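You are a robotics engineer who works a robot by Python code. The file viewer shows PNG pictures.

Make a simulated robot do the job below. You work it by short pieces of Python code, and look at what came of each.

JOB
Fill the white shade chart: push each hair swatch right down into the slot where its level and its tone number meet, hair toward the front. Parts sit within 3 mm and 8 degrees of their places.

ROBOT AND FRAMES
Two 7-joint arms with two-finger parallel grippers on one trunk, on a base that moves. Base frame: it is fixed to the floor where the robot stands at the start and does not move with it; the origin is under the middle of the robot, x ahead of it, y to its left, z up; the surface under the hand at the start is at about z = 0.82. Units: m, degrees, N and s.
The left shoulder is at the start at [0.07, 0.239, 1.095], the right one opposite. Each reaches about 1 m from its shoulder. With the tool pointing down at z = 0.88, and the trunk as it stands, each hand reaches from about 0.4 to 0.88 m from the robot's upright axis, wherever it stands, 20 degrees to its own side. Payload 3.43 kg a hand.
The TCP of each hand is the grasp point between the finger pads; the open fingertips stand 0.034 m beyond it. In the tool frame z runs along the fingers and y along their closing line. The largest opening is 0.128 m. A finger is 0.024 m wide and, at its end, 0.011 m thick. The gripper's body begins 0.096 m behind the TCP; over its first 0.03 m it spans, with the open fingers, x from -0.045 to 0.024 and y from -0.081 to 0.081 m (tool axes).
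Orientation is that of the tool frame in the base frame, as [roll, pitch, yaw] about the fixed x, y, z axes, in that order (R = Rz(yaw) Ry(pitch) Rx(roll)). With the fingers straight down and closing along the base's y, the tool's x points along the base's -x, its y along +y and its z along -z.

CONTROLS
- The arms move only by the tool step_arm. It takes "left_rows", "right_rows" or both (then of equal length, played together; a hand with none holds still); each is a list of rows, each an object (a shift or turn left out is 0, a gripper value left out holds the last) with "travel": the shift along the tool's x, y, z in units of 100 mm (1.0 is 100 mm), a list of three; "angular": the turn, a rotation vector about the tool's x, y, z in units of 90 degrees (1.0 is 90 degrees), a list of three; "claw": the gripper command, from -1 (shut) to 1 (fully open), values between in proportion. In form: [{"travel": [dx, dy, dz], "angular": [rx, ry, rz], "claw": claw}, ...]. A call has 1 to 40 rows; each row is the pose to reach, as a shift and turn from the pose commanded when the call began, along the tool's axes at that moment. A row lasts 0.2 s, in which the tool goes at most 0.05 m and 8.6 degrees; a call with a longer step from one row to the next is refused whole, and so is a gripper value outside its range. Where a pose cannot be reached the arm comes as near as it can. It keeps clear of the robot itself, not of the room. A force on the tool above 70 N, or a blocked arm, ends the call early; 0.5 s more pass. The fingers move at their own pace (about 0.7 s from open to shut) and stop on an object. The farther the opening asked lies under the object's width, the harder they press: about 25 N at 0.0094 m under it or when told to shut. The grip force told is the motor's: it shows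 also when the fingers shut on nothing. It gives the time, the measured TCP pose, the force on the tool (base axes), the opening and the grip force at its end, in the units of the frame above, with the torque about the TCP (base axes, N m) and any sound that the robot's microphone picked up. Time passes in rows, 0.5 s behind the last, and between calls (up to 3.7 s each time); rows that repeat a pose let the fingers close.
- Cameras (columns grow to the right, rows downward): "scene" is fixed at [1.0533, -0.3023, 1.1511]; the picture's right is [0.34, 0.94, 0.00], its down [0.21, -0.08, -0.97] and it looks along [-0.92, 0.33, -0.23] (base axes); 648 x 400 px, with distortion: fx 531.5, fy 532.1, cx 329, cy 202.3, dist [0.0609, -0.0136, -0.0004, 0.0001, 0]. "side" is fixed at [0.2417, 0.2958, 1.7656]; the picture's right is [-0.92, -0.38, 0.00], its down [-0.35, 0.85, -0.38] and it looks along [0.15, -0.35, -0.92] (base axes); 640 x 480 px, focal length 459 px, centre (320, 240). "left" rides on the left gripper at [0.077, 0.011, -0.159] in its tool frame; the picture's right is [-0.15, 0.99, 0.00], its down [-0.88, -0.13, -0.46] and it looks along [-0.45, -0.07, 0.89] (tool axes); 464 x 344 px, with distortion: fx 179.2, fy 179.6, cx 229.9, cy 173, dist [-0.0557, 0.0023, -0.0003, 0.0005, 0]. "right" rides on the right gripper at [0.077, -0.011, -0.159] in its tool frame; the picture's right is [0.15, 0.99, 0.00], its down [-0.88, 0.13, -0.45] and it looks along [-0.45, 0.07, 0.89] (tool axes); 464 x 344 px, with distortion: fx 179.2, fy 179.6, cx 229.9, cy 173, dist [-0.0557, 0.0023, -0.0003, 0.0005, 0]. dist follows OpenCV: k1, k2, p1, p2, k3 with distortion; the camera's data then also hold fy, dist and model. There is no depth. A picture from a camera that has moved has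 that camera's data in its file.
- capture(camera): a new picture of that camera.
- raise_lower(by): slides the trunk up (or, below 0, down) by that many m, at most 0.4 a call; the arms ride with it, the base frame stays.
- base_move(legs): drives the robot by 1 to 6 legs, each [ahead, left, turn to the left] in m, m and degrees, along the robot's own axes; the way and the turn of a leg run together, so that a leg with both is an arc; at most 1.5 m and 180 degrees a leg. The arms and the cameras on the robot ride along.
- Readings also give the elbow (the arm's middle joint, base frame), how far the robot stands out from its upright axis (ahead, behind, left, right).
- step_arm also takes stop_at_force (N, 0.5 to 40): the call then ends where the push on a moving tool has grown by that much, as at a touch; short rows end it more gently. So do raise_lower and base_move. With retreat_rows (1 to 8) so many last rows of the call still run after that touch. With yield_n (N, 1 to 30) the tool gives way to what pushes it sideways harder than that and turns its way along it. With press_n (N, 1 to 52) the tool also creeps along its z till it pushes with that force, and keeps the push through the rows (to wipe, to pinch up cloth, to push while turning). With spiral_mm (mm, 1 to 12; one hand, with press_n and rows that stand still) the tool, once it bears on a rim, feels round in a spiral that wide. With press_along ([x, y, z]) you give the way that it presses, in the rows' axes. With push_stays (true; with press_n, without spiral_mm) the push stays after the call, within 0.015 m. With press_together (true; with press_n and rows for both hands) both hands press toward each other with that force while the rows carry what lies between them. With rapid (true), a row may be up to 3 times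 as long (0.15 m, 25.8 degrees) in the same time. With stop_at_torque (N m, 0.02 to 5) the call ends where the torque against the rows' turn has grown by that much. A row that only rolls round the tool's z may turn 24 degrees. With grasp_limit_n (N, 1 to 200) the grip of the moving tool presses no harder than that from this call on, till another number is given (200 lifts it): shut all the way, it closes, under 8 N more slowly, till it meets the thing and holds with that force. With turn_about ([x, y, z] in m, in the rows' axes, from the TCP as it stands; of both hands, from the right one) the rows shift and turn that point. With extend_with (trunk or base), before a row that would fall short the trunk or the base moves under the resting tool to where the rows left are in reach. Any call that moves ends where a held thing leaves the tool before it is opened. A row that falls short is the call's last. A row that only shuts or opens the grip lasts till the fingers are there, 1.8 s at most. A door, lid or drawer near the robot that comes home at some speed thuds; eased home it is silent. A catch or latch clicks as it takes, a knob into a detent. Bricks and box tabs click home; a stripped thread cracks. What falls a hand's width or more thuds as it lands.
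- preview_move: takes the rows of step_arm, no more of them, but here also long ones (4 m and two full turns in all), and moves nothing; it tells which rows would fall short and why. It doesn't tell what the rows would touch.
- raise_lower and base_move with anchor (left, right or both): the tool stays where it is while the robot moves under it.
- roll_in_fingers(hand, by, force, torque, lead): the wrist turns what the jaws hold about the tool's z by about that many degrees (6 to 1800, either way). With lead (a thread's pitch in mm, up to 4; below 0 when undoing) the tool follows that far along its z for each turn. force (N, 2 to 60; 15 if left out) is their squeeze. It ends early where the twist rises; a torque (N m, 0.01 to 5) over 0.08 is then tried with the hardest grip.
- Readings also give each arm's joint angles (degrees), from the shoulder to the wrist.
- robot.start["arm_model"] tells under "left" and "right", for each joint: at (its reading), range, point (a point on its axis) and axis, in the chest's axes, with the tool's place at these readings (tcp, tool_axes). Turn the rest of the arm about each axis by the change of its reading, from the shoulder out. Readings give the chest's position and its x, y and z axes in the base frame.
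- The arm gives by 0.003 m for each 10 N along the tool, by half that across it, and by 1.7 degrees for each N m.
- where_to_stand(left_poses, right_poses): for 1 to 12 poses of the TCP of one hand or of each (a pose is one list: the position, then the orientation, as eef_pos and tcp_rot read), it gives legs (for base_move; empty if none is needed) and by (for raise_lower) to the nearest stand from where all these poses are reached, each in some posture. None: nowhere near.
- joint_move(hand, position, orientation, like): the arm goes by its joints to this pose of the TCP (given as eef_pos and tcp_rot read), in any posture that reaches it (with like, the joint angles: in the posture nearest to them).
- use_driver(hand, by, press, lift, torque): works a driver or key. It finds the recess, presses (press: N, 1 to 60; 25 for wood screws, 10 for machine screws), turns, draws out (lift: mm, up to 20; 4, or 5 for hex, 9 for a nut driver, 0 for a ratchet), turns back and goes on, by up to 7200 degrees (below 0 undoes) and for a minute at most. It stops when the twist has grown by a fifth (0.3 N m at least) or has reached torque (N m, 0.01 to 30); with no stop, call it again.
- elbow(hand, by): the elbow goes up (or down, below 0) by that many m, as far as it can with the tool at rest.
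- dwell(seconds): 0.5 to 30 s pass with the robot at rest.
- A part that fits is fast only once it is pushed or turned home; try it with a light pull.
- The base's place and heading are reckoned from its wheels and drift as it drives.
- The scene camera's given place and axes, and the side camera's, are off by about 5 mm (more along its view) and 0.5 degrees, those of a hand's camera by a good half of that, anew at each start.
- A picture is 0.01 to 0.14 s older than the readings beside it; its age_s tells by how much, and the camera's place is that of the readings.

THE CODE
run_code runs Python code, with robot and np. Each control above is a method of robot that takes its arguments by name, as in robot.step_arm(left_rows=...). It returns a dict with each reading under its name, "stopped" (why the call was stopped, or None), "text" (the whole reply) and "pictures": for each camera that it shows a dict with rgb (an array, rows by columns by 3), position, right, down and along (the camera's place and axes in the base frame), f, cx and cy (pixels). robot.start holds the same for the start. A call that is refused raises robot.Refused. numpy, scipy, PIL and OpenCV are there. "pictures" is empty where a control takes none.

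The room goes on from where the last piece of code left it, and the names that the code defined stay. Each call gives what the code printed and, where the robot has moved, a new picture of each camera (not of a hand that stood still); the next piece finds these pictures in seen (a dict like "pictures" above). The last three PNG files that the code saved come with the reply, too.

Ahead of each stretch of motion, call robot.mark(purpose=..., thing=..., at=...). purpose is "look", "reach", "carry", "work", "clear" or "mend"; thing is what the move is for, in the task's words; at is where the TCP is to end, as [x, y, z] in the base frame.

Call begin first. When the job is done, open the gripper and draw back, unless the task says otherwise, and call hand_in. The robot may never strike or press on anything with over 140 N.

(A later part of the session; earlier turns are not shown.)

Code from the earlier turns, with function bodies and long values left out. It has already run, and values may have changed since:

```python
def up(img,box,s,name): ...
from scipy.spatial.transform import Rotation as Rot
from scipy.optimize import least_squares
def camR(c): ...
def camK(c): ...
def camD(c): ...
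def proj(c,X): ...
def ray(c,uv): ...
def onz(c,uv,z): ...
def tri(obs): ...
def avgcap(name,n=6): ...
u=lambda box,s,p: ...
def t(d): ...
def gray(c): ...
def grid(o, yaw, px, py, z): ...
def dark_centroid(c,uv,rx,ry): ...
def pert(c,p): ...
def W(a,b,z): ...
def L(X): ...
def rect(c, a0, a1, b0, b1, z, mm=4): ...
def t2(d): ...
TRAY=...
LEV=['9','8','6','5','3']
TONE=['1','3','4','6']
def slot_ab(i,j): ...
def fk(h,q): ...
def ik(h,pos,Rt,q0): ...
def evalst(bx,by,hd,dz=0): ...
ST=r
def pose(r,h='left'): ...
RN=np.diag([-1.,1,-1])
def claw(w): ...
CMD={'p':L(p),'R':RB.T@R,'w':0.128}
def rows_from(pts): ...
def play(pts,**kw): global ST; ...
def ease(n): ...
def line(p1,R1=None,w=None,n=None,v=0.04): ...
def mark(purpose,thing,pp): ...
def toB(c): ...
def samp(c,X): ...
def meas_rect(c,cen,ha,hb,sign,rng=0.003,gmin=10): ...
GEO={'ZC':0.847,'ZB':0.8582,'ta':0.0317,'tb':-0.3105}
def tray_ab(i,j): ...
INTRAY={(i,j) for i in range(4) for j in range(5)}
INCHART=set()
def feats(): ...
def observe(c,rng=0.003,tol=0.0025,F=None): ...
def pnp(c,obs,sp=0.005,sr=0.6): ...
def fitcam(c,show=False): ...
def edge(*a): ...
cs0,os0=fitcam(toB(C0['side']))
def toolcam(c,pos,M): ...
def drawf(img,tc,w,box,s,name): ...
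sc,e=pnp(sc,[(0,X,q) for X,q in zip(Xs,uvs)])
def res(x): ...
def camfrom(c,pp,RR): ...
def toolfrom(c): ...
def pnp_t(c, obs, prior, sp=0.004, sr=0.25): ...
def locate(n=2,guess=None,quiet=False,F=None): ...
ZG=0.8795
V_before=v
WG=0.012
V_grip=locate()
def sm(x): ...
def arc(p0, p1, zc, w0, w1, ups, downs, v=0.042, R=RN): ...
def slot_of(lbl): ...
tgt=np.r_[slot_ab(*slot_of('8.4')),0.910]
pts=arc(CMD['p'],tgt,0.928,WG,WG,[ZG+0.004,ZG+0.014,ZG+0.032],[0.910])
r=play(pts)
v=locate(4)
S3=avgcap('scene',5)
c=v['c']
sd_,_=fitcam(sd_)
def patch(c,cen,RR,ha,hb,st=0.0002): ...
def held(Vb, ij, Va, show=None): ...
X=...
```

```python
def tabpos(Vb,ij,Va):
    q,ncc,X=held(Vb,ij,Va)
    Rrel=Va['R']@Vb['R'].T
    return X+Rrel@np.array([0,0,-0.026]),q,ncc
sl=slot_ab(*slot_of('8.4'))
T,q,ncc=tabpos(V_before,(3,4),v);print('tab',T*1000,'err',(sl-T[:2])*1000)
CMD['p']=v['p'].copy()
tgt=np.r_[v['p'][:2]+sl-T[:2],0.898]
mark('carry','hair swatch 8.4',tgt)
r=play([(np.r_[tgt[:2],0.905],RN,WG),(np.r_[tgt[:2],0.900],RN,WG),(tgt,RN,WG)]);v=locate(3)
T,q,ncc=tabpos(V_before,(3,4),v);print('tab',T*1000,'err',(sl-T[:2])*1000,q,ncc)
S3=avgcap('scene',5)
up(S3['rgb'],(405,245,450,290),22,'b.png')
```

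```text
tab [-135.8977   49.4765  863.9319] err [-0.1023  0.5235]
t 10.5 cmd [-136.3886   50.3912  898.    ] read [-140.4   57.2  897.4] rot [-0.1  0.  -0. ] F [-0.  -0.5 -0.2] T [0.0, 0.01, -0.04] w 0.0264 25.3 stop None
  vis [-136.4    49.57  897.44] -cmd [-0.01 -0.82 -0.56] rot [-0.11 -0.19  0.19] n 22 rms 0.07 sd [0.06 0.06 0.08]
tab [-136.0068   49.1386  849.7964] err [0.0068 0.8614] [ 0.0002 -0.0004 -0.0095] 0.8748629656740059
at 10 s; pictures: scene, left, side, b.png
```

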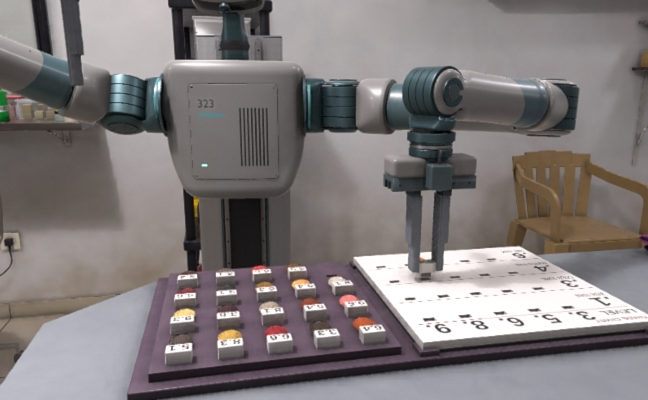

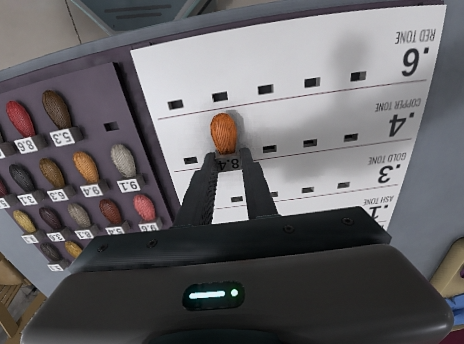

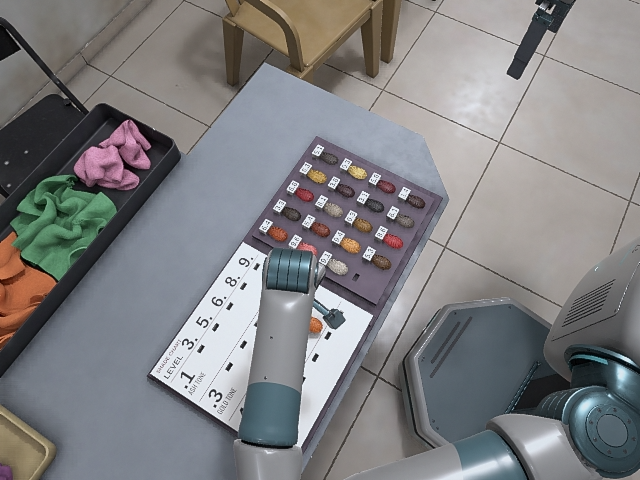

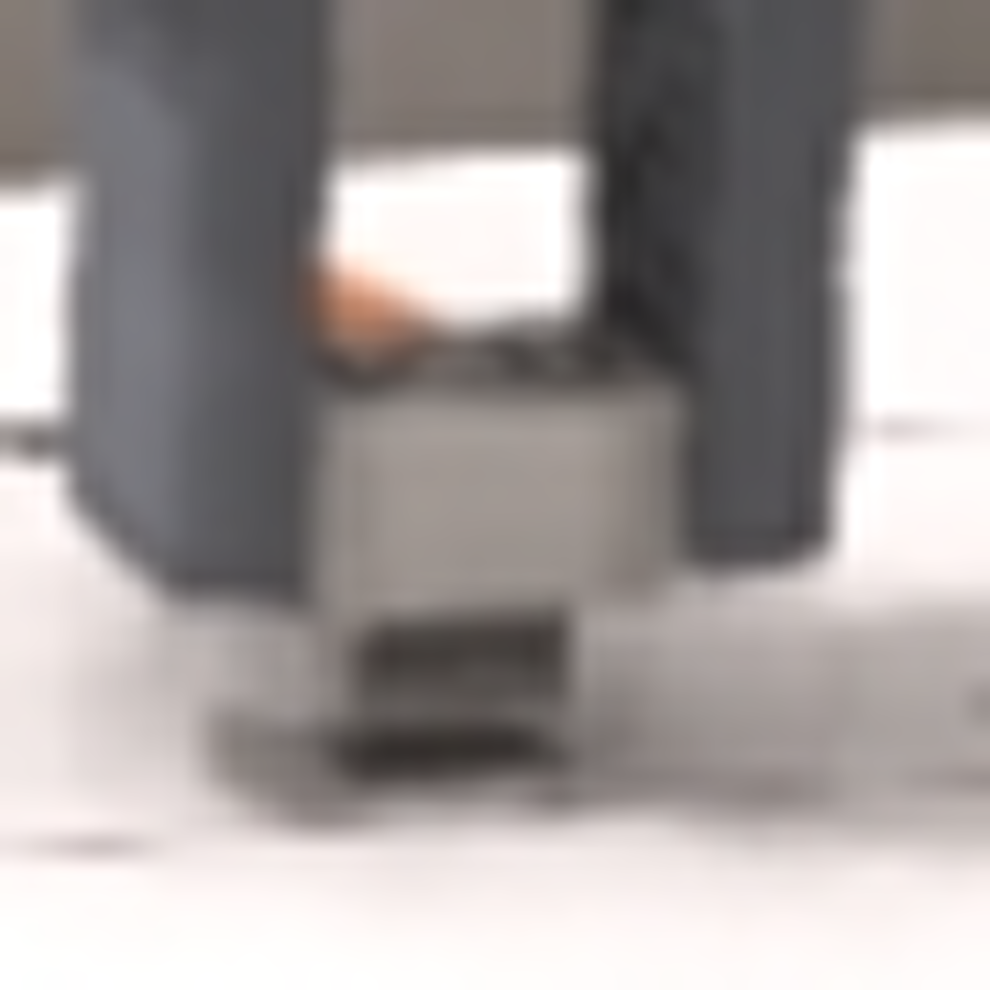

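```python
CMD['p']=v['p'].copy()
xy=v['p'][:2]+sl-T[:2]
ZS=0.8846
mark('work','hair swatch 8.4',np.r_[xy,ZS])
r=play([(np.r_[xy,z],RN,WG) for z in(0.8968,0.8955,0.8938,0.892,0.890,0.888,0.886,0.884)],stop_at_force=6)
print(r['text'].split('\n')[:3],[k for k in r if k not in robot.start])
v=locate(3,guess=np.r_[xy,L(pose(r)[0])[2]])
T,q,ncc=tabpos(V_before,(3,4),v);print('tab',T*1000,'err',(sl-T[:2])*1000,q,ncc)
S3=avgcap('scene',5)
up(S3['rgb'],(405,245,450,290),22,'b.png')
```

```text
t 12.5 cmd [-136.3883   50.4309  884.    ] read [-139.4   58.3  885.3] rot [-0.2  0.  -0. ] F [-1.7 -2.7  0.7] T [-0.11, 0.05, 0.01] w 0.0264 25.2 stop None
['clock: 12.5', 'left_eef_pos: [0.3631, 0.1258, 0.8853]', 'left_tcp_rot: [-179.8, 0.0, 171.9]'] ["left joints allow a turn about the tool's z of"]
  vis [-136.01   50.8   884.67] -cmd [0.38 0.37 0.67] rot [-0.27 -0.16  0.22] n 22 rms 0.07 sd [0.05 0.06 0.07]
tab [-135.6255   50.2218  837.0219] err [-0.3745 -0.2218] [ 0.0002 -0.0005 -0.0064] 0.9079259882859358
at 12 s; pictures: scene, left, side, b.png
```

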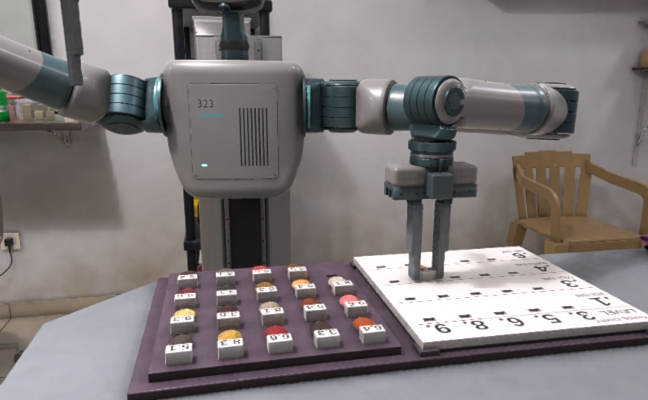

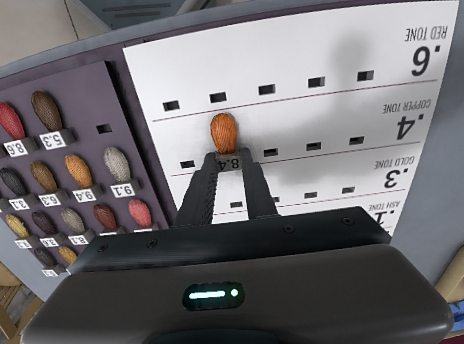

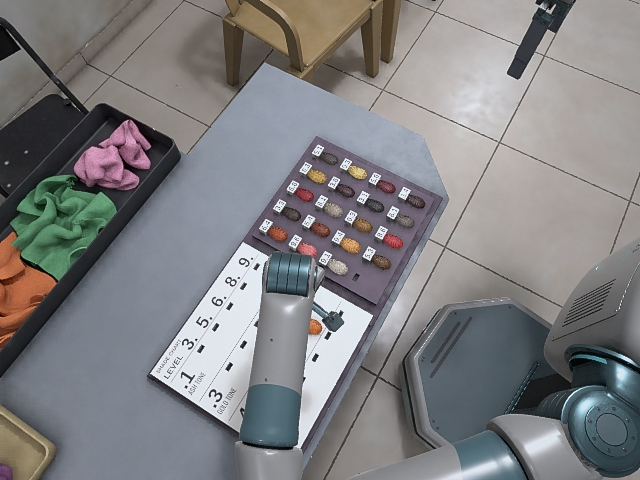

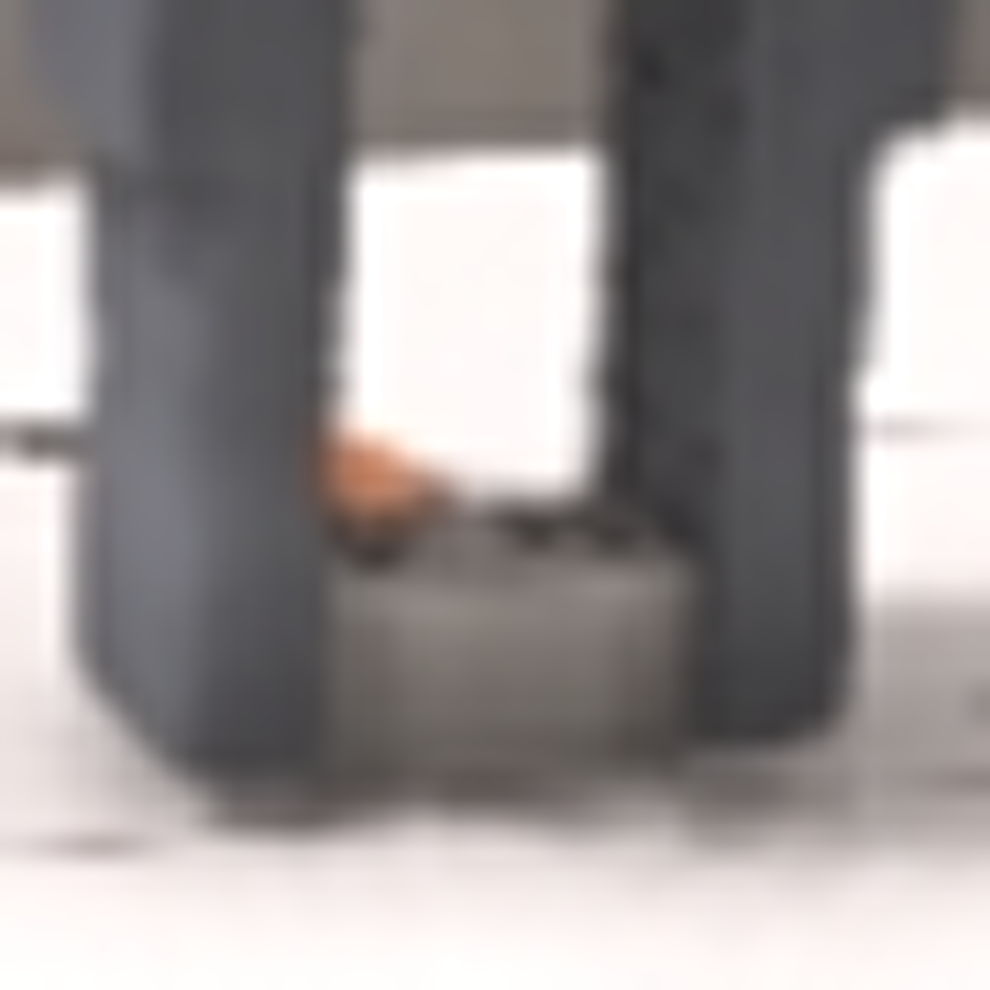

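```python
xy=CMD['p'][:2]+[-0.0003,-0.0004]
mark('work','hair swatch 8.4',np.r_[xy,0.883])
r=play([(np.r_[xy,z],RN,WG) for z in(0.883,0.882,0.881,0.880)])
print(r['text'])
v=locate(3,guess=np.r_[xy,L(pose(r)[0])[2]])
T,q,ncc=tabpos(V_before,(3,4),v);print('tab',T*1000,'err',(sl-T[:2])*1000,q*1000,ncc)
S3=avgcap('scene',5)
up(S3['rgb'],(405,245,450,290),22,'b.png')
```

```text
t 13.4 cmd [-136.6883   50.0309  880.    ] read [-139.4   58.1  885.1] rot [ 0.  -0.2  0.2] F [ 1.7 -0.8  8.5] T [0.01, -0.04, -0.01] w 0.0264 24.8 stop None
clock: 13.4
left_eef_pos: [0.363, 0.1257, 0.8851]
left_tcp_rot: [-180.0, 0.2, 172.1]
left_contact_force: [1.6, -1.0, 8.5]
left_torque: [0.01, -0.04, -0.01]
left_grip_width: 0.0264
left_finger_force: 24.8
left_joint angles: [88.8, 60.0, -84.0, 117.9, -88.5, 94.5, -114.2]
left_elbow: [0.232, 0.4406, 1.0953]
right_eef_pos: [0.1315, -0.4256, 1.1727]
right_tcp_rot: [180.0, -0.1, 164.1]
right_contact_force: [0.3, 1.4, -0.4]
right_torque: [0.01, -0.02, 0.0]
right_grip_width: 0.1279
right_finger_force: 0.0
right_joint angles: [118.8, 48.9, -74.6, 111.5, -55.9, 115.1, -106.9]
right_elbow: [-0.0577, -0.66, 1.2511]
left joints allow a turn about the tool's z of: [50.0, -280.0]
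trunk travel left (down, up): [-0.575, 0.365]
robot x, y, heading: [-0.2327, -0.0463, -15.8]
stands out: [0.575, 0.299, 0.668, 0.62]
chest position: [-0.2256, -0.0487, 1.0947]
chest axes: [[0.9622, -0.2722, -0.003], [0.2722, 0.9623, 0.0002], [0.0029, -0.001, 1.0]]
  vis [-136.08   50.68  884.33] -cmd [0.61 0.65 4.33] rot [-0.1  -0.27  0.23] n 22 rms 0.06 sd [0.05 0.06 0.07]
tab [-135.5869   50.2542  836.6889] err [-0.4131 -0.2542] [ 0.2519 -0.4358 -7.3118] 0.9003111704799674
at 13 s; pictures: scene, side, b.png
```

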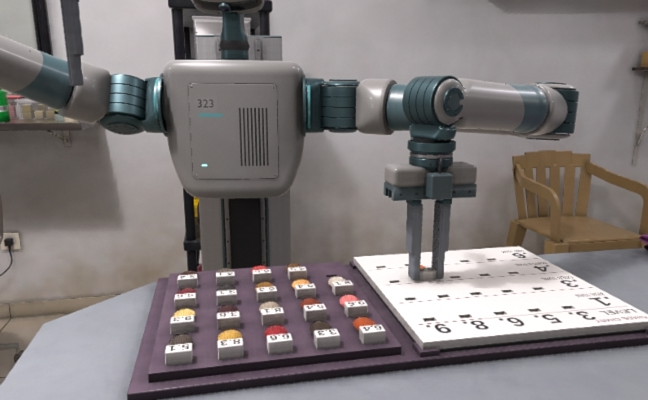

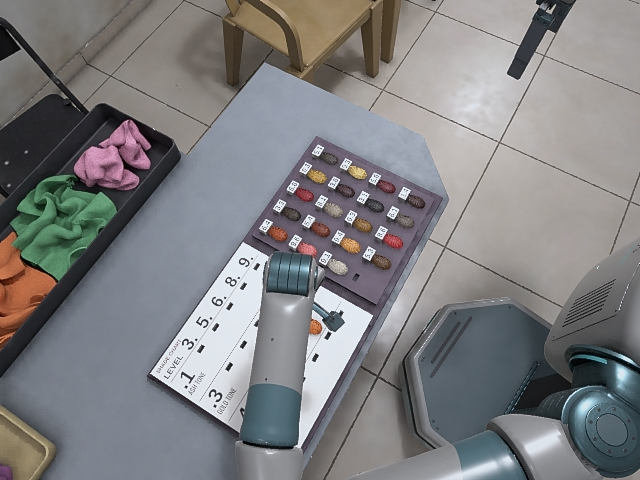

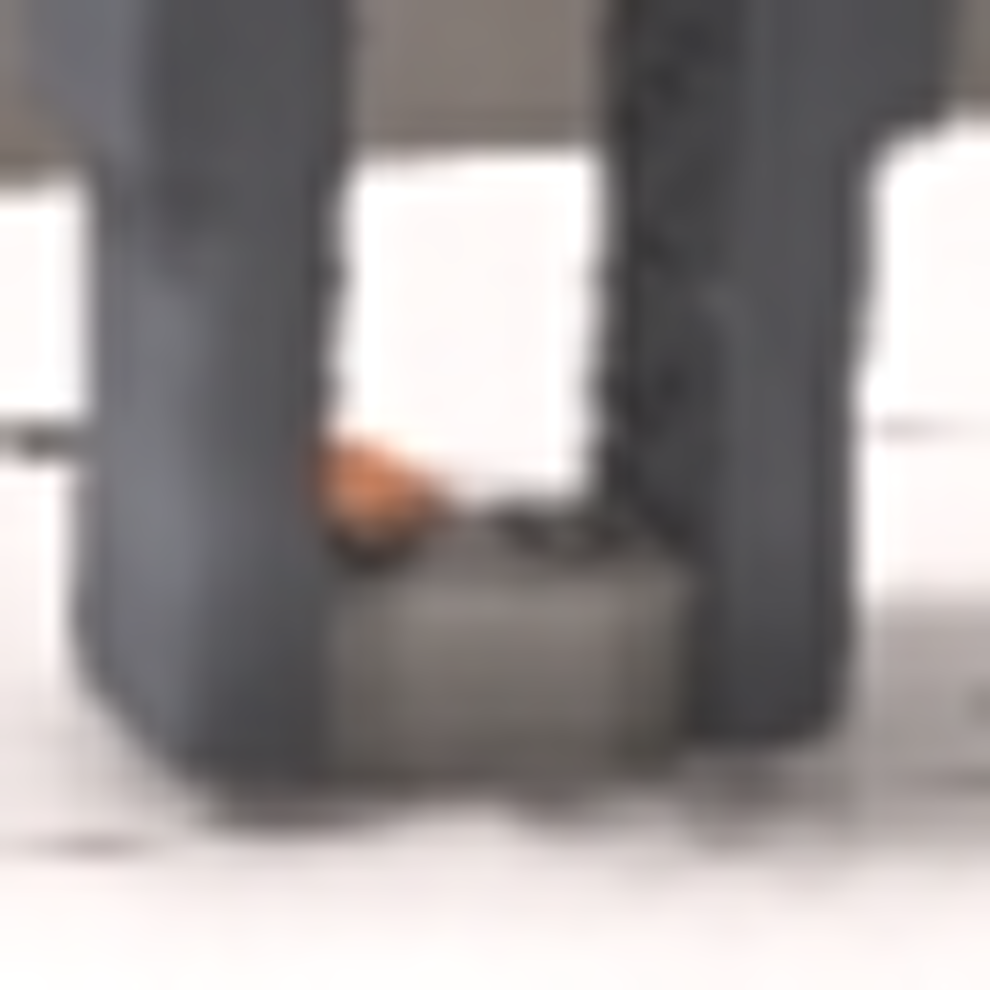

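```python
xy=CMD['p'][:2]
r=play([(np.r_[xy,z],RN,WG) for z in(0.878,0.876,0.875)])
print([l for l in r['text'].split('\n') if 'sound' in l or 'click' in l or 'heard' in l],[k for k in r if k not in robot.start])
v=locate(3,guess=np.r_[xy,0.884])
T,q,ncc=tabpos(V_before,(3,4),v);print('tab',T*1000,q*1000,ncc)
mark('work','hair swatch 8.4',np.r_[xy,0.8865])
r=play([(np.r_[xy,z],RN,WG) for z in(0.880,0.884,0.8865)])
print([k for k in r if k not in robot.start])
v=locate(3,guess=np.r_[xy,0.885])
T,q,ncc=tabpos(V_before,(3,4),v);print('tab',T*1000,q*1000,ncc)
```

```text
t 14.0 cmd [-136.6883   50.0309  875.    ] read [-139.4   58.   885.1] rot [ 0.1 -0.2  0.2] F [-0.9  0.3 19.4] T [0.06, 0.13, -0.02] w 0.0264 25.0 stop None
[] ["left joints allow a turn about the tool's z of"]
  vis [-136.13   50.63  884.32] -cmd [0.56 0.6  9.32] rot [-0.07 -0.31  0.24] n 22 rms 0.06 sd [0.05 0.06 0.07]
tab [-135.6012   50.2431  836.6724] [ 0.2602 -0.4271 -6.4091] 0.9040962674284433
t 15.1 cmd [-136.6883   50.0309  886.5   ] read [-139.7   56.8  888.1] rot [ 0.  -0.1  0.2] F [-1.3 -0.8  0.1] T [-0.07, 0.0, 0.01] w 0.0264 25.0 stop None
["left joints allow a turn about the tool's z of"]
  vis [-136.05   50.71  886.73] -cmd [0.63 0.68 0.23] rot [-0.15 -0.21  0.22] n 22 rms 0.07 sd [0.05 0.06 0.07]
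tab [-135.6153   50.2367  839.0866] [ 0.2505 -0.4449 -8.2496] 0.9064726069225658
at 15 s; pictures: scene, side
```

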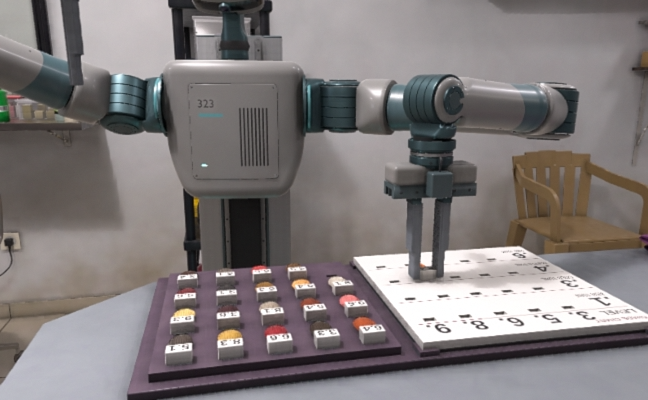

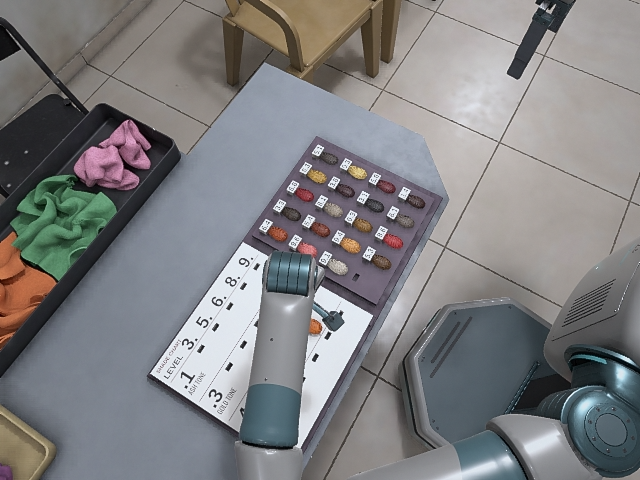

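```python
ZS=0.8843;WO=0.038;ZCAR=0.926
GEO['ZK']=0.8628
xy=CMD['p'][:2].copy()
mark('work','hair swatch 8.4',np.r_[xy,ZS])
r=play([(np.r_[xy,z],RN,WG) for z in(0.884,0.882,0.881)])
v=locate(2,guess=np.r_[xy,ZS])
assert abs(v['p'][2]-ZS)<0.0005
TEMPL={'8.4':patch(V_before['c'],meas_rect(V_before['c'],np.r_[tray_ab(3,4),GEO['ZB']],0.009,0.014,-1,0.002,2)[0],np.eye(3),0.0068,0.0115)}
PLACED={slot_of('8.4'):'8.4'};INCHART.add(slot_of('8.4'))
def feats():
    F=[]
    for i in range(4):
        for j in range(5):
            if (i,j) in INTRAY: F.append((('T',i,j),np.r_[tray_ab(i,j),GEO['ZB']],0.009,0.014,-1))
            else: F.append((('E',i,j),np.r_[tray_ab(i,j),GEO['ZT']],0.0048,0.0087,1))
            if (i,j) not in INCHART: F.append((('S',i,j),np.r_[slot_ab(i,j),GEO['ZC']],0.0042,0.0082,1))
    return F
def tray_of(lbl): return [(i,j) for i in range(4) for j in range(5) if TRAY[i][j]==lbl][0]
def release_and_reach(prev,lbl):
    p0=np.r_[CMD['p'][:2],ZS-0.0002]
    tgt=np.r_[tray_ab(*tray_of(lbl)),ZG]
    mark('clear','hair swatch '+prev,np.r_[p0[:2],ZS])
    play([(p0,RN,WG),(p0,RN,WO)])
    assert ST['left_grip_width']>0.035
    pts=arc(p0,tgt+[0,0,0.0005],0.920,WO,WO,[ZS+0.008,ZS+0.022],[0.903,0.889,0.882,ZG+0.0005])
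    pv=robot.preview_move(left_rows=rows_from(pts))['text'];assert 'every row' in pv,pv
    mark('reach','hair swatch '+lbl,tgt)
    play(pts)
    return locate(3)
Vb=release_and_reach('8.4','9.1')
for o,e in zip(Vb['obs'],Vb['e']): print(o[0],np.round(o[3]*1000,1),np.round(e,2))
up(Vb['c']['rgb'],(170,60,420,220),5,'a.png')
```

```text
t 15.9 cmd [-136.6883   50.0309  881.    ] read [-138.6   56.9  884.7] rot [ 0.  -0.1  0.2] F [ 0.3 -1.2  5.7] T [0.0, 0.04, 0.0] w 0.0264 25.1 stop None
  vis [-136.1    50.67  884.35] -cmd [0.59 0.64 3.35] rot [-0.11 -0.26  0.23] n 22 rms 0.06 sd [0.05 0.06 0.07]
t 16.7 cmd [-136.6883   50.0309  884.1   ] read [-138.7   57.2  884.8] rot [-0.  -0.   0.1] F [-0.6 -0.1  0.5] T [0.05, -0.03, 0.04] w 0.0377 0.0 stop None
t 19.5 cmd [-118.   -87.1  880. ] read [-120.5  -79.8  878.6] rot [-0.  -0.   0.1] F [ 0.   0.4 -0.1] T [0.02, -0.02, 0.03] w 0.0377 0.1 stop None
  vis [-117.43  -87.04  879.07] -cmd [ 0.57  0.06 -0.93] rot [-0.1  -0.13  0.23] n 26 rms 0.12 sd [0.04 0.06 0.05]
('S', 0, 3) [ 8.4 16.7] [-0.   -0.01]
('S', 0, 4) [ 8.9 16.3] [-0.14  0.21]
('T', 1, 0) [17.9 27.6] [0.08 0.01]
('S', 1, 0) [ 8.7 16.4] [0.05 0.02]
('T', 1, 1) [17.2 27.7] [0.12 0.15]
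('S', 1, 1) [ 8.7 16.8] [ 0.2  -0.07]
('T', 1, 2) [16.9 27.1] [0.33 0.26]
('S', 1, 2) [ 8.9 16.5] [ 0.06 -0.01]
('S', 1, 3) [ 8.8 16.5] [-0.09  0.11]
('T', 1, 4) [17.6 27.9] [-0.1   0.35]
('T', 2, 0) [17.7 27.6] [ 0.07 -0.03]
('S', 2, 0) [ 8.7 16.5] [-0.05  0.02]
('T', 2, 1) [17.5 27.5] [ 0.03 -0.03]
('T', 2, 2) [17.7 27.3] [-0.04  0.03]
('S', 2, 2) [ 8.6 16.6] [-0.11 -0.  ]
('T', 2, 3) [17.5 27.4] [0.06 0.11]
('S', 2, 3) [ 8.6 16.6] [-0.09  0.05]
('T', 2, 4) [17.8 27.8] [-0.07  0.1 ]
('T', 3, 0) [17.7 27.4] [-0.02 -0.13]
('S', 3, 0) [ 8.6 16.3] [ 0.12 -0.18]
('T', 3, 1) [17.5 27.4] [ 0.02 -0.07]
('S', 3, 1) [ 8.7 16.8] [-0.07 -0.1 ]
('T', 3, 2) [17.5 27.4] [ 0.04 -0.02]
('S', 3, 2) [ 8.7 16.6] [ 0.04 -0.11]
('T', 3, 3) [17.6 27.3] [-0.05  0.01]
('E', 3, 4) [ 9.6 17.6] [-0.09 -0.2 ]
at 19 s; pictures: scene, left, side, a.png
```

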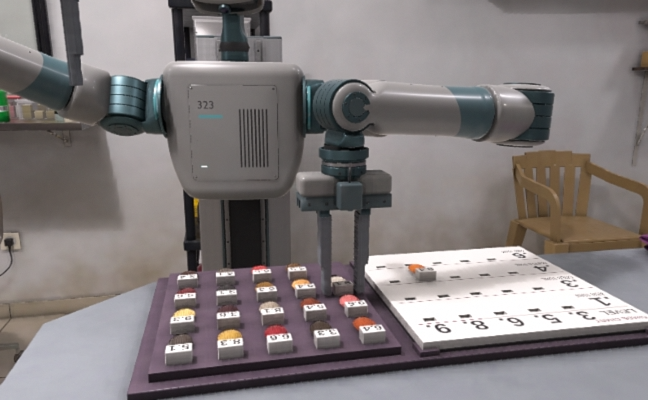

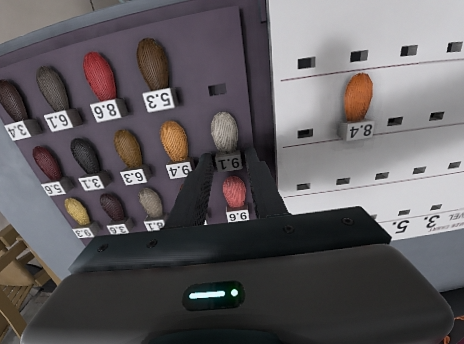

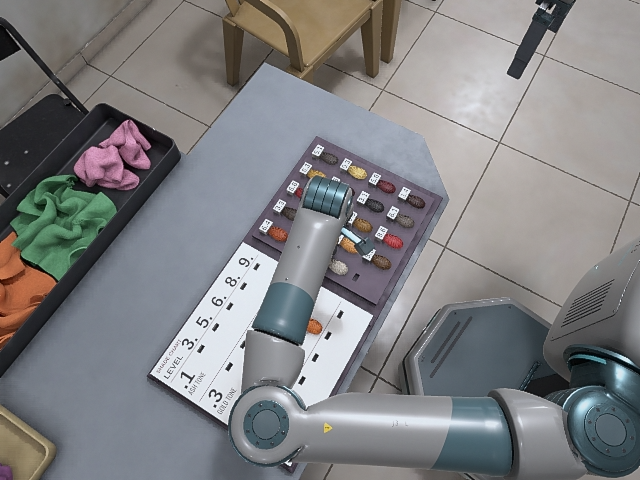

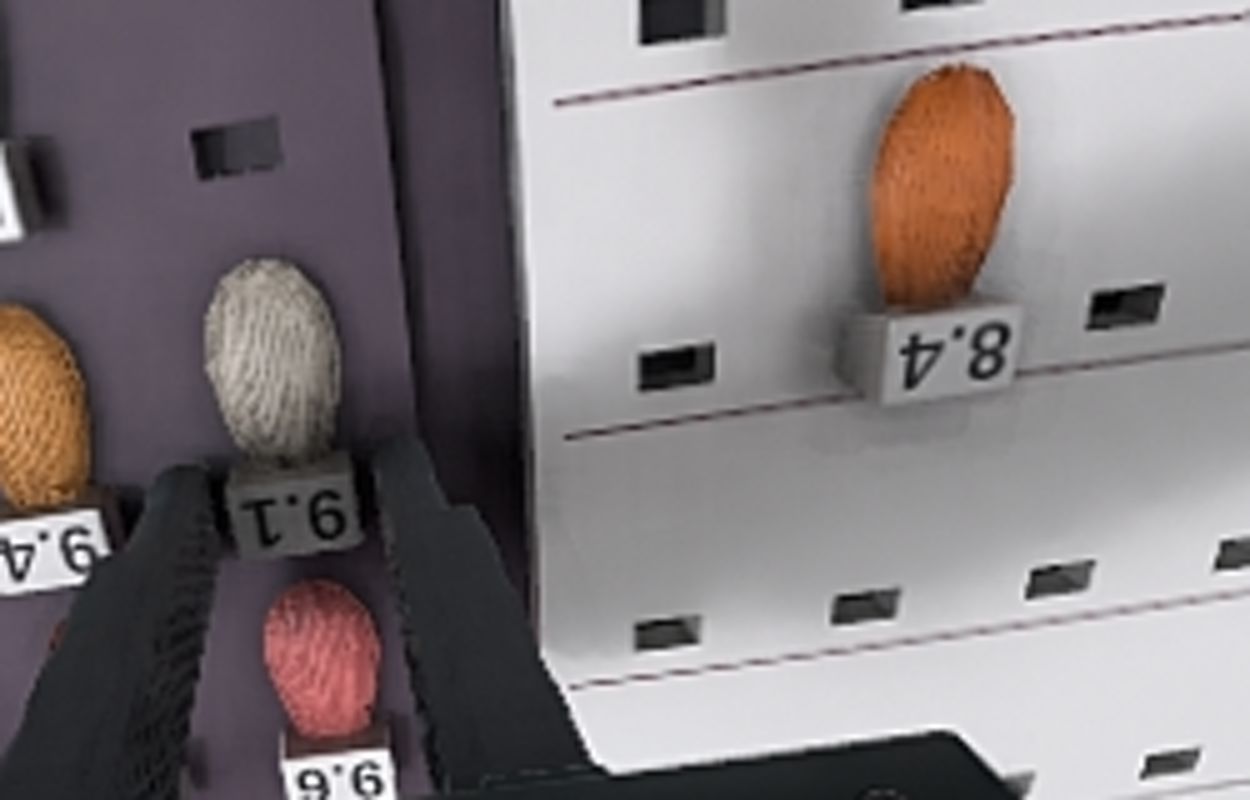

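```python
HIST=[]
def grab_carry(lbl,Vb):
    ij=tray_of(lbl);cen=np.r_[tray_ab(*ij),GEO['ZB']]
    m=meas_rect(Vb['c'],cen,0.009,0.014,-1,0.0015,1.5)
    ok=m is not None and np.abs(m[1]-[0.018,0.028]).max()<0.0009
    print('  block edges',None if m is None else (np.round((m[0]-cen)*1000,2),np.round(m[1]*1000,1)),ok)
    if ok: cen=m[0]
    TEMPL[lbl]=patch(Vb['c'],cen,np.eye(3),0.0068,0.0115)
    err=cen[:2]+[0,0.0002]-Vb['p'][:2]
    assert np.abs(err).max()<0.0035 and abs(Vb['p'][2]-ZG)<0.002,(err,Vb['p'])
    dz=Vb['p'][2]-GEO['ZB']
    off=CMD['p']-Vb['p']
    g=CMD['p']+np.r_[err,0]
    S={'lbl':lbl,'dz':dz,'Rg':Vb['R'],'seat':0.8627+dz,'sl':slot_ab(*slot_of(lbl))}
    mark('reach','hair swatch '+lbl,g-off)
    play([(g,RN,0.031),(g,RN,WG)])
    assert 0.025<ST['left_grip_width']<0.028 and ST['left_finger_force']>20
    INTRAY.discard(ij)
    tgt=np.r_[S['sl']+[0,0.0002],S['seat']+0.013]
    t2=tgt+off
    pts=arc(g,t2,ZCAR,WG,WG,[g[2]+0.004,g[2]+0.014,g[2]+0.032],[t2[2]+0.012,t2[2]+0.004,t2[2]])
    pv=robot.preview_move(left_rows=rows_from(pts))['text'];assert 'every row' in pv,pv
    mark('carry','hair swatch '+lbl,tgt)
    play(pts);assert ST['stopped'] is None
    v=locate(3,guess=tgt);S['v']=v;S['T']=tab(S,v)
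    return S
def match(c,T,cen,Rk,rng=(0.003,0.002),rot=True):
    def hp(x): return (x-x.mean())/x.std()
    Tn=hp(T[::2,::2])
    def cost(q):
        Rq=Rk@Rot.from_euler('z',q[2]*0.05).as_matrix() if rot else Rk
        pt=patch(c,cen+Rk@np.array([q[0]*1e-3,q[1]*1e-3,0]),Rq,0.0068,0.0115,0.0004)
        return np.full(Tn.size,2.) if pt is None else (hp(pt)-Tn).ravel()
    best=min(((np.mean(cost([a,b,0])**2),a,b) for a in np.arange(-rng[0]*1e3,rng[0]*1e3+.1,1) for b in np.arange(-rng[1]*1e3,rng[1]*1e3+.1,1)))
    f=least_squares(cost,[best[1]+1e-3,best[2]+1e-3,0])
    return np.array([f.x[0]*1e-3,f.x[1]*1e-3,f.x[2]*0.05]),1-np.mean(f.fun**2)/2
def tab(S,v):
    Rk=v['R']@RN.T;c0_=v['p']+v['R']@np.array([0,0,S['dz']])
    q,ncc=match(v['c'],TEMPL[S['lbl']],c0_,Rk)
    X=c0_+Rk@np.array([q[0],q[1],0])
    fe=edge(v['c'],X,0,1,0.009,0.008,1,0.002)
    T=X+(v['R']@S['Rg'].T)@np.array([0,0,-0.026])
    print('  in hand',np.round(q[:2]*1000,2),'yaw',round(np.degrees(q[2]),1),'ncc',round(ncc,2),'far edge',None if fe is None else round(fe[0]*1000,2),'| tab-slot',np.round((T[:2]-S['sl'])*1000,2),'tab over face',round((T[2]-GEO['ZC'])*1000,2))
    S['q'],S['ncc']=q,ncc
    return T
S=grab_carry('9.1',Vb)
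```

```text
block edges (array([-0.11,  0.09,  0.  ]), array([17.8, 27.8])) True
t 20.5 cmd [-118.6803  -86.8651  880.    ] read [-121.   -80.8  879.5] rot [0.1 0.1 0.1] F [-0.5  0.9  0.2] T [-0.03, 0.03, 0.02] w 0.0267 25.8 stop None
t 23.4 cmd [ -0.5685   0.1402 897.8   ] read [ -4.3   7.4 898.6] rot [0.1 0.1 0.1] F [ 0.7 -0.3 -0.2] T [-0.02, -0.02, 0.0] w 0.0267 25.0 stop None
  vis [ -0.19  -0.32 898.22] -cmd [ 0.37 -0.46  0.42] rot [-0.08  0.06  0.19] n 22 rms 0.08 sd [0.07 0.06 0.07]
  in hand [ 0.29 -0.27] yaw -0.4 ncc 0.93 far edge -0.42 | tab-slot [-0.02 -0.61] tab over face 4.06
at 23 s; pictures: scene, left, side
```

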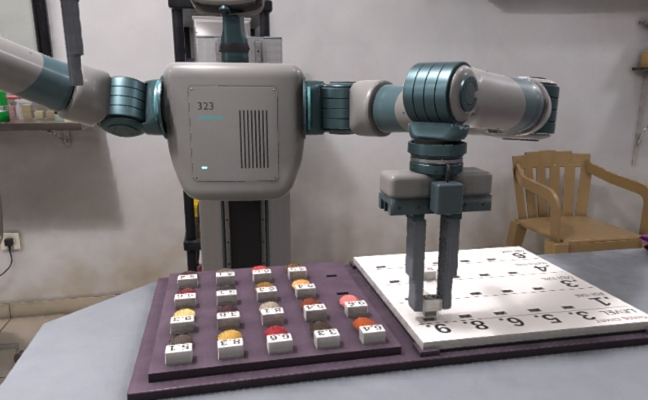

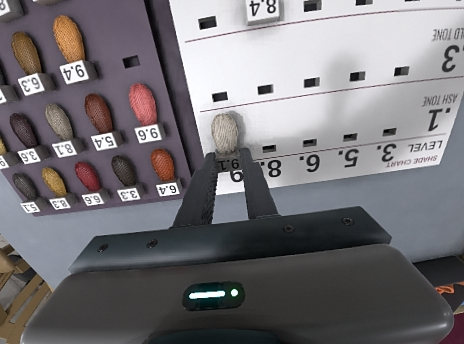

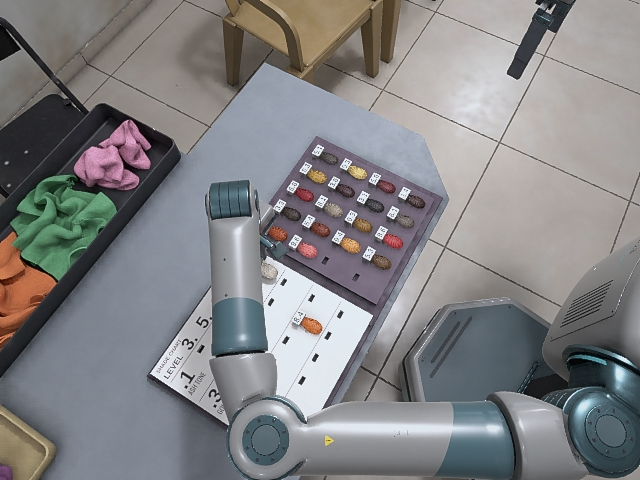

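```python
def insert(S):
    v=S['v'];off=CMD['p']-v['p'];err=S['sl']-S['T'][:2]
    assert np.abs(err).max()<0.004 and S['ncc']>0.7 and v['n']>=6
    xy=CMD['p'][:2]+err;z0=CMD['p'][2];zs=S['seat']+off[2]
    zz=[z0-0.0008,zs+0.0105,zs+0.0085,zs+0.0055,zs+0.002,zs-0.001,zs-0.0035]
    if z0<zs+0.0122: zz[0]=z0
    mark('work','hair swatch '+S['lbl'],np.r_[S['sl'],S['seat']])
    r=play([(np.r_[xy,z],RN,WG) for z in zz],stop_at_force=10)
    zr=L(pose(r)[0])[2]
    v2=locate(2,guess=np.r_[xy-off[:2],S['seat'] if zr<S['seat']+0.004 else zr]);S['v2']=v2;S['T2']=tab(S,v2)
    S['zs']=zs;S['stopped']=r['stopped']
    if r['stopped'] is not None:
        CMD['p']=v2['p']+off
    S['ok']=abs(v2['p'][2]-S['seat'])<0.0007
    HIST.append(S);print('  seated' if S['ok'] else '  NOT SEATED',S['lbl'],round((v2['p'][2]-S['seat'])*1000,2))
    return S['ok']
insert(S)
```

```text
t 25.0 cmd [ -0.5479   0.7483 879.9455] read [ -3.4   7.9 883.9] rot [-0.   0.1  0.1] F [-0.5 -0.3  6.7] T [0.0, 0.12, 0.01] w 0.0267 24.8 stop None
  vis [ -0.02   0.7  883.76] -cmd [ 0.53 -0.05  3.82] rot [-0.13  0.06  0.24] n 22 rms 0.08 sd [0.05 0.06 0.07]
  in hand [ 0.29 -0.27] yaw -0.2 ncc 0.93 far edge -0.83 | tab-slot [0.16 0.38] tab over face -10.41
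  seated 9.1 -0.11
at 25 s; pictures: scene, left, side
```

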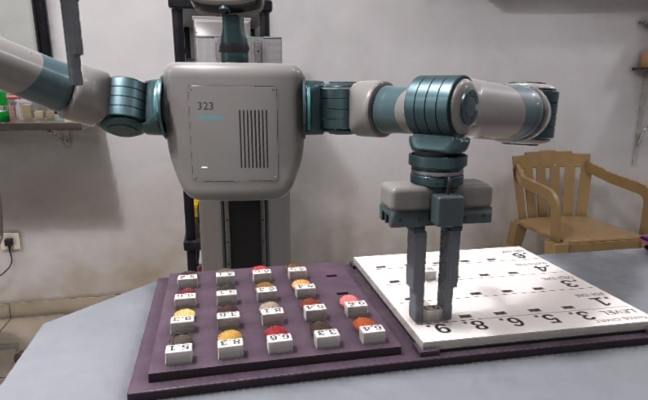

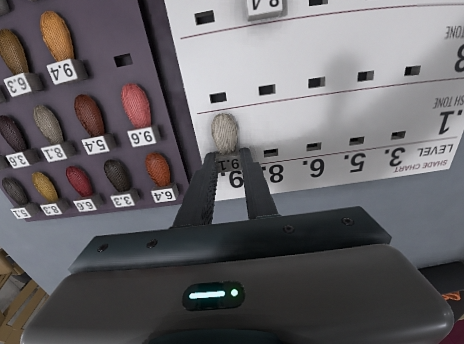

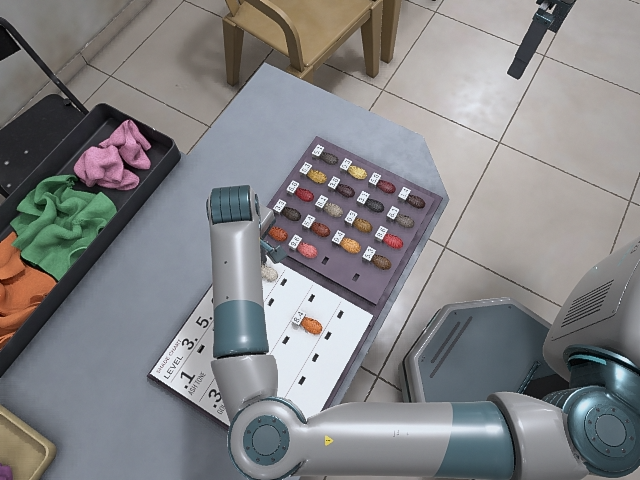

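```python
def release(S):
    assert S['ok']
    p0=np.r_[CMD['p'][:2],S['zs']-0.0002]
    if S['stopped'] is not None: p0[2]=min(p0[2],CMD['p'][2])
    mark('clear','hair swatch '+S['lbl'],np.r_[S['sl'],S['seat']])
    play([(p0,RN,WG),(p0,RN,WO)])
    assert ST['left_grip_width']>0.035
    PLACED[slot_of(S['lbl'])]=S['lbl'];INCHART.add(slot_of(S['lbl']))
OFFT=[CMD['p']*0+np.array([-0.00057,-0.00006,0.00093])]
def reach(lbl):
    p0=CMD['p'].copy()
    tgt=np.r_[tray_ab(*tray_of(lbl))+[0,0.0002],ZG];t2=tgt+OFFT[-1]
    pts=arc(p0,t2,0.920,WO,WO,[p0[2]+0.008,p0[2]+0.022],[0.903,t2[2]+0.010,t2[2]+0.0025,t2[2]])
    pv=robot.preview_move(left_rows=rows_from(pts))['text'];assert 'every row' in pv,pv
    mark('reach','hair swatch '+lbl,tgt)
    play(pts);assert ST['stopped'] is None
    v=locate(3,guess=tgt);OFFT.append(CMD['p']-v['p']);return v
def cycle(lbl):
    global S,Vb
    print('==',lbl)
    release(S);Vb=reach(lbl);S=grab_carry(lbl,Vb);return insert(S)
cycle('8.1')
```

```text
== 8.1
t 25.9 cmd [ -0.5479   0.7483 883.2455] read [ -3.4   8.9 883.2] rot [0.1 0.1 0.1] F [ 0.  -0.2  0. ] T [0.04, 0.01, -0.01] w 0.0378 0.1 stop None
t 28.9 cmd [ -43.57 -198.96  880.43] read [ -46.6 -192.3  879.5] rot [0.1 0.1 0.1] F [-0.1 -0.1  0.2] T [-0.01, 0.01, 0.02] w 0.0378 0.1 stop None
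  vis [ -43.84 -200.16  879.63] -cmd [-0.27 -1.2  -0.8 ] rot [-0.06 -0.01  0.24] n 15 rms 0.13 sd [0.06 0.07 0.11]
  block edges (array([-0.  ,  0.21,  0.  ]), array([17.6, 28.1])) True
t 29.5 cmd [ -42.7343 -197.4853  880.43  ] read [ -46.5 -191.3  879. ] rot [0.1 0.2 0.3] F [ 0.4  0.1 -0.3] T [-0.02, 0.03, -0.02] w 0.0271 24.5 stop None
t 32.9 cmd [  0.2665  51.404  898.23  ] read [ -2.9  58.5 898.1] rot [0.1 0.2 0.3] F [ 0.6 -0.1  0.4] T [0.0, 0.04, -0.03] w 0.0271 25.3 stop None
  vis [  1.49  52.26 897.78] -cmd [ 1.22  0.86 -0.45] rot [-0.04  0.19  0.23] n 18 rms 0.08 sd [0.08 0.07 0.1 ]
  in hand [ 0.79 -0.17] yaw -0.4 ncc 0.92 far edge -0.62 | tab-slot [2.11 2.09] tab over face 3.05
t 34.6 cmd [ -1.8416  49.3153 881.3831] read [ -4.2  57.2 884.2] rot [-0.   0.1  0.3] F [-0.3  0.4  4.1] T [0.0, 0.01, -0.04] w 0.0271 24.7 stop None
  vis [ -0.49  50.07 884.27] -cmd [1.35 0.75 2.89] rot [-0.11  0.12  0.21] n 18 rms 0.08 sd [0.06 0.06 0.09]
  in hand [ 0.78 -0.14] yaw -0.4 ncc 0.94 far edge None | tab-slot [ 0.19 -0.13] tab over face -10.46
  seated 8.1 -0.16
at 35 s; pictures: scene, left, side
```

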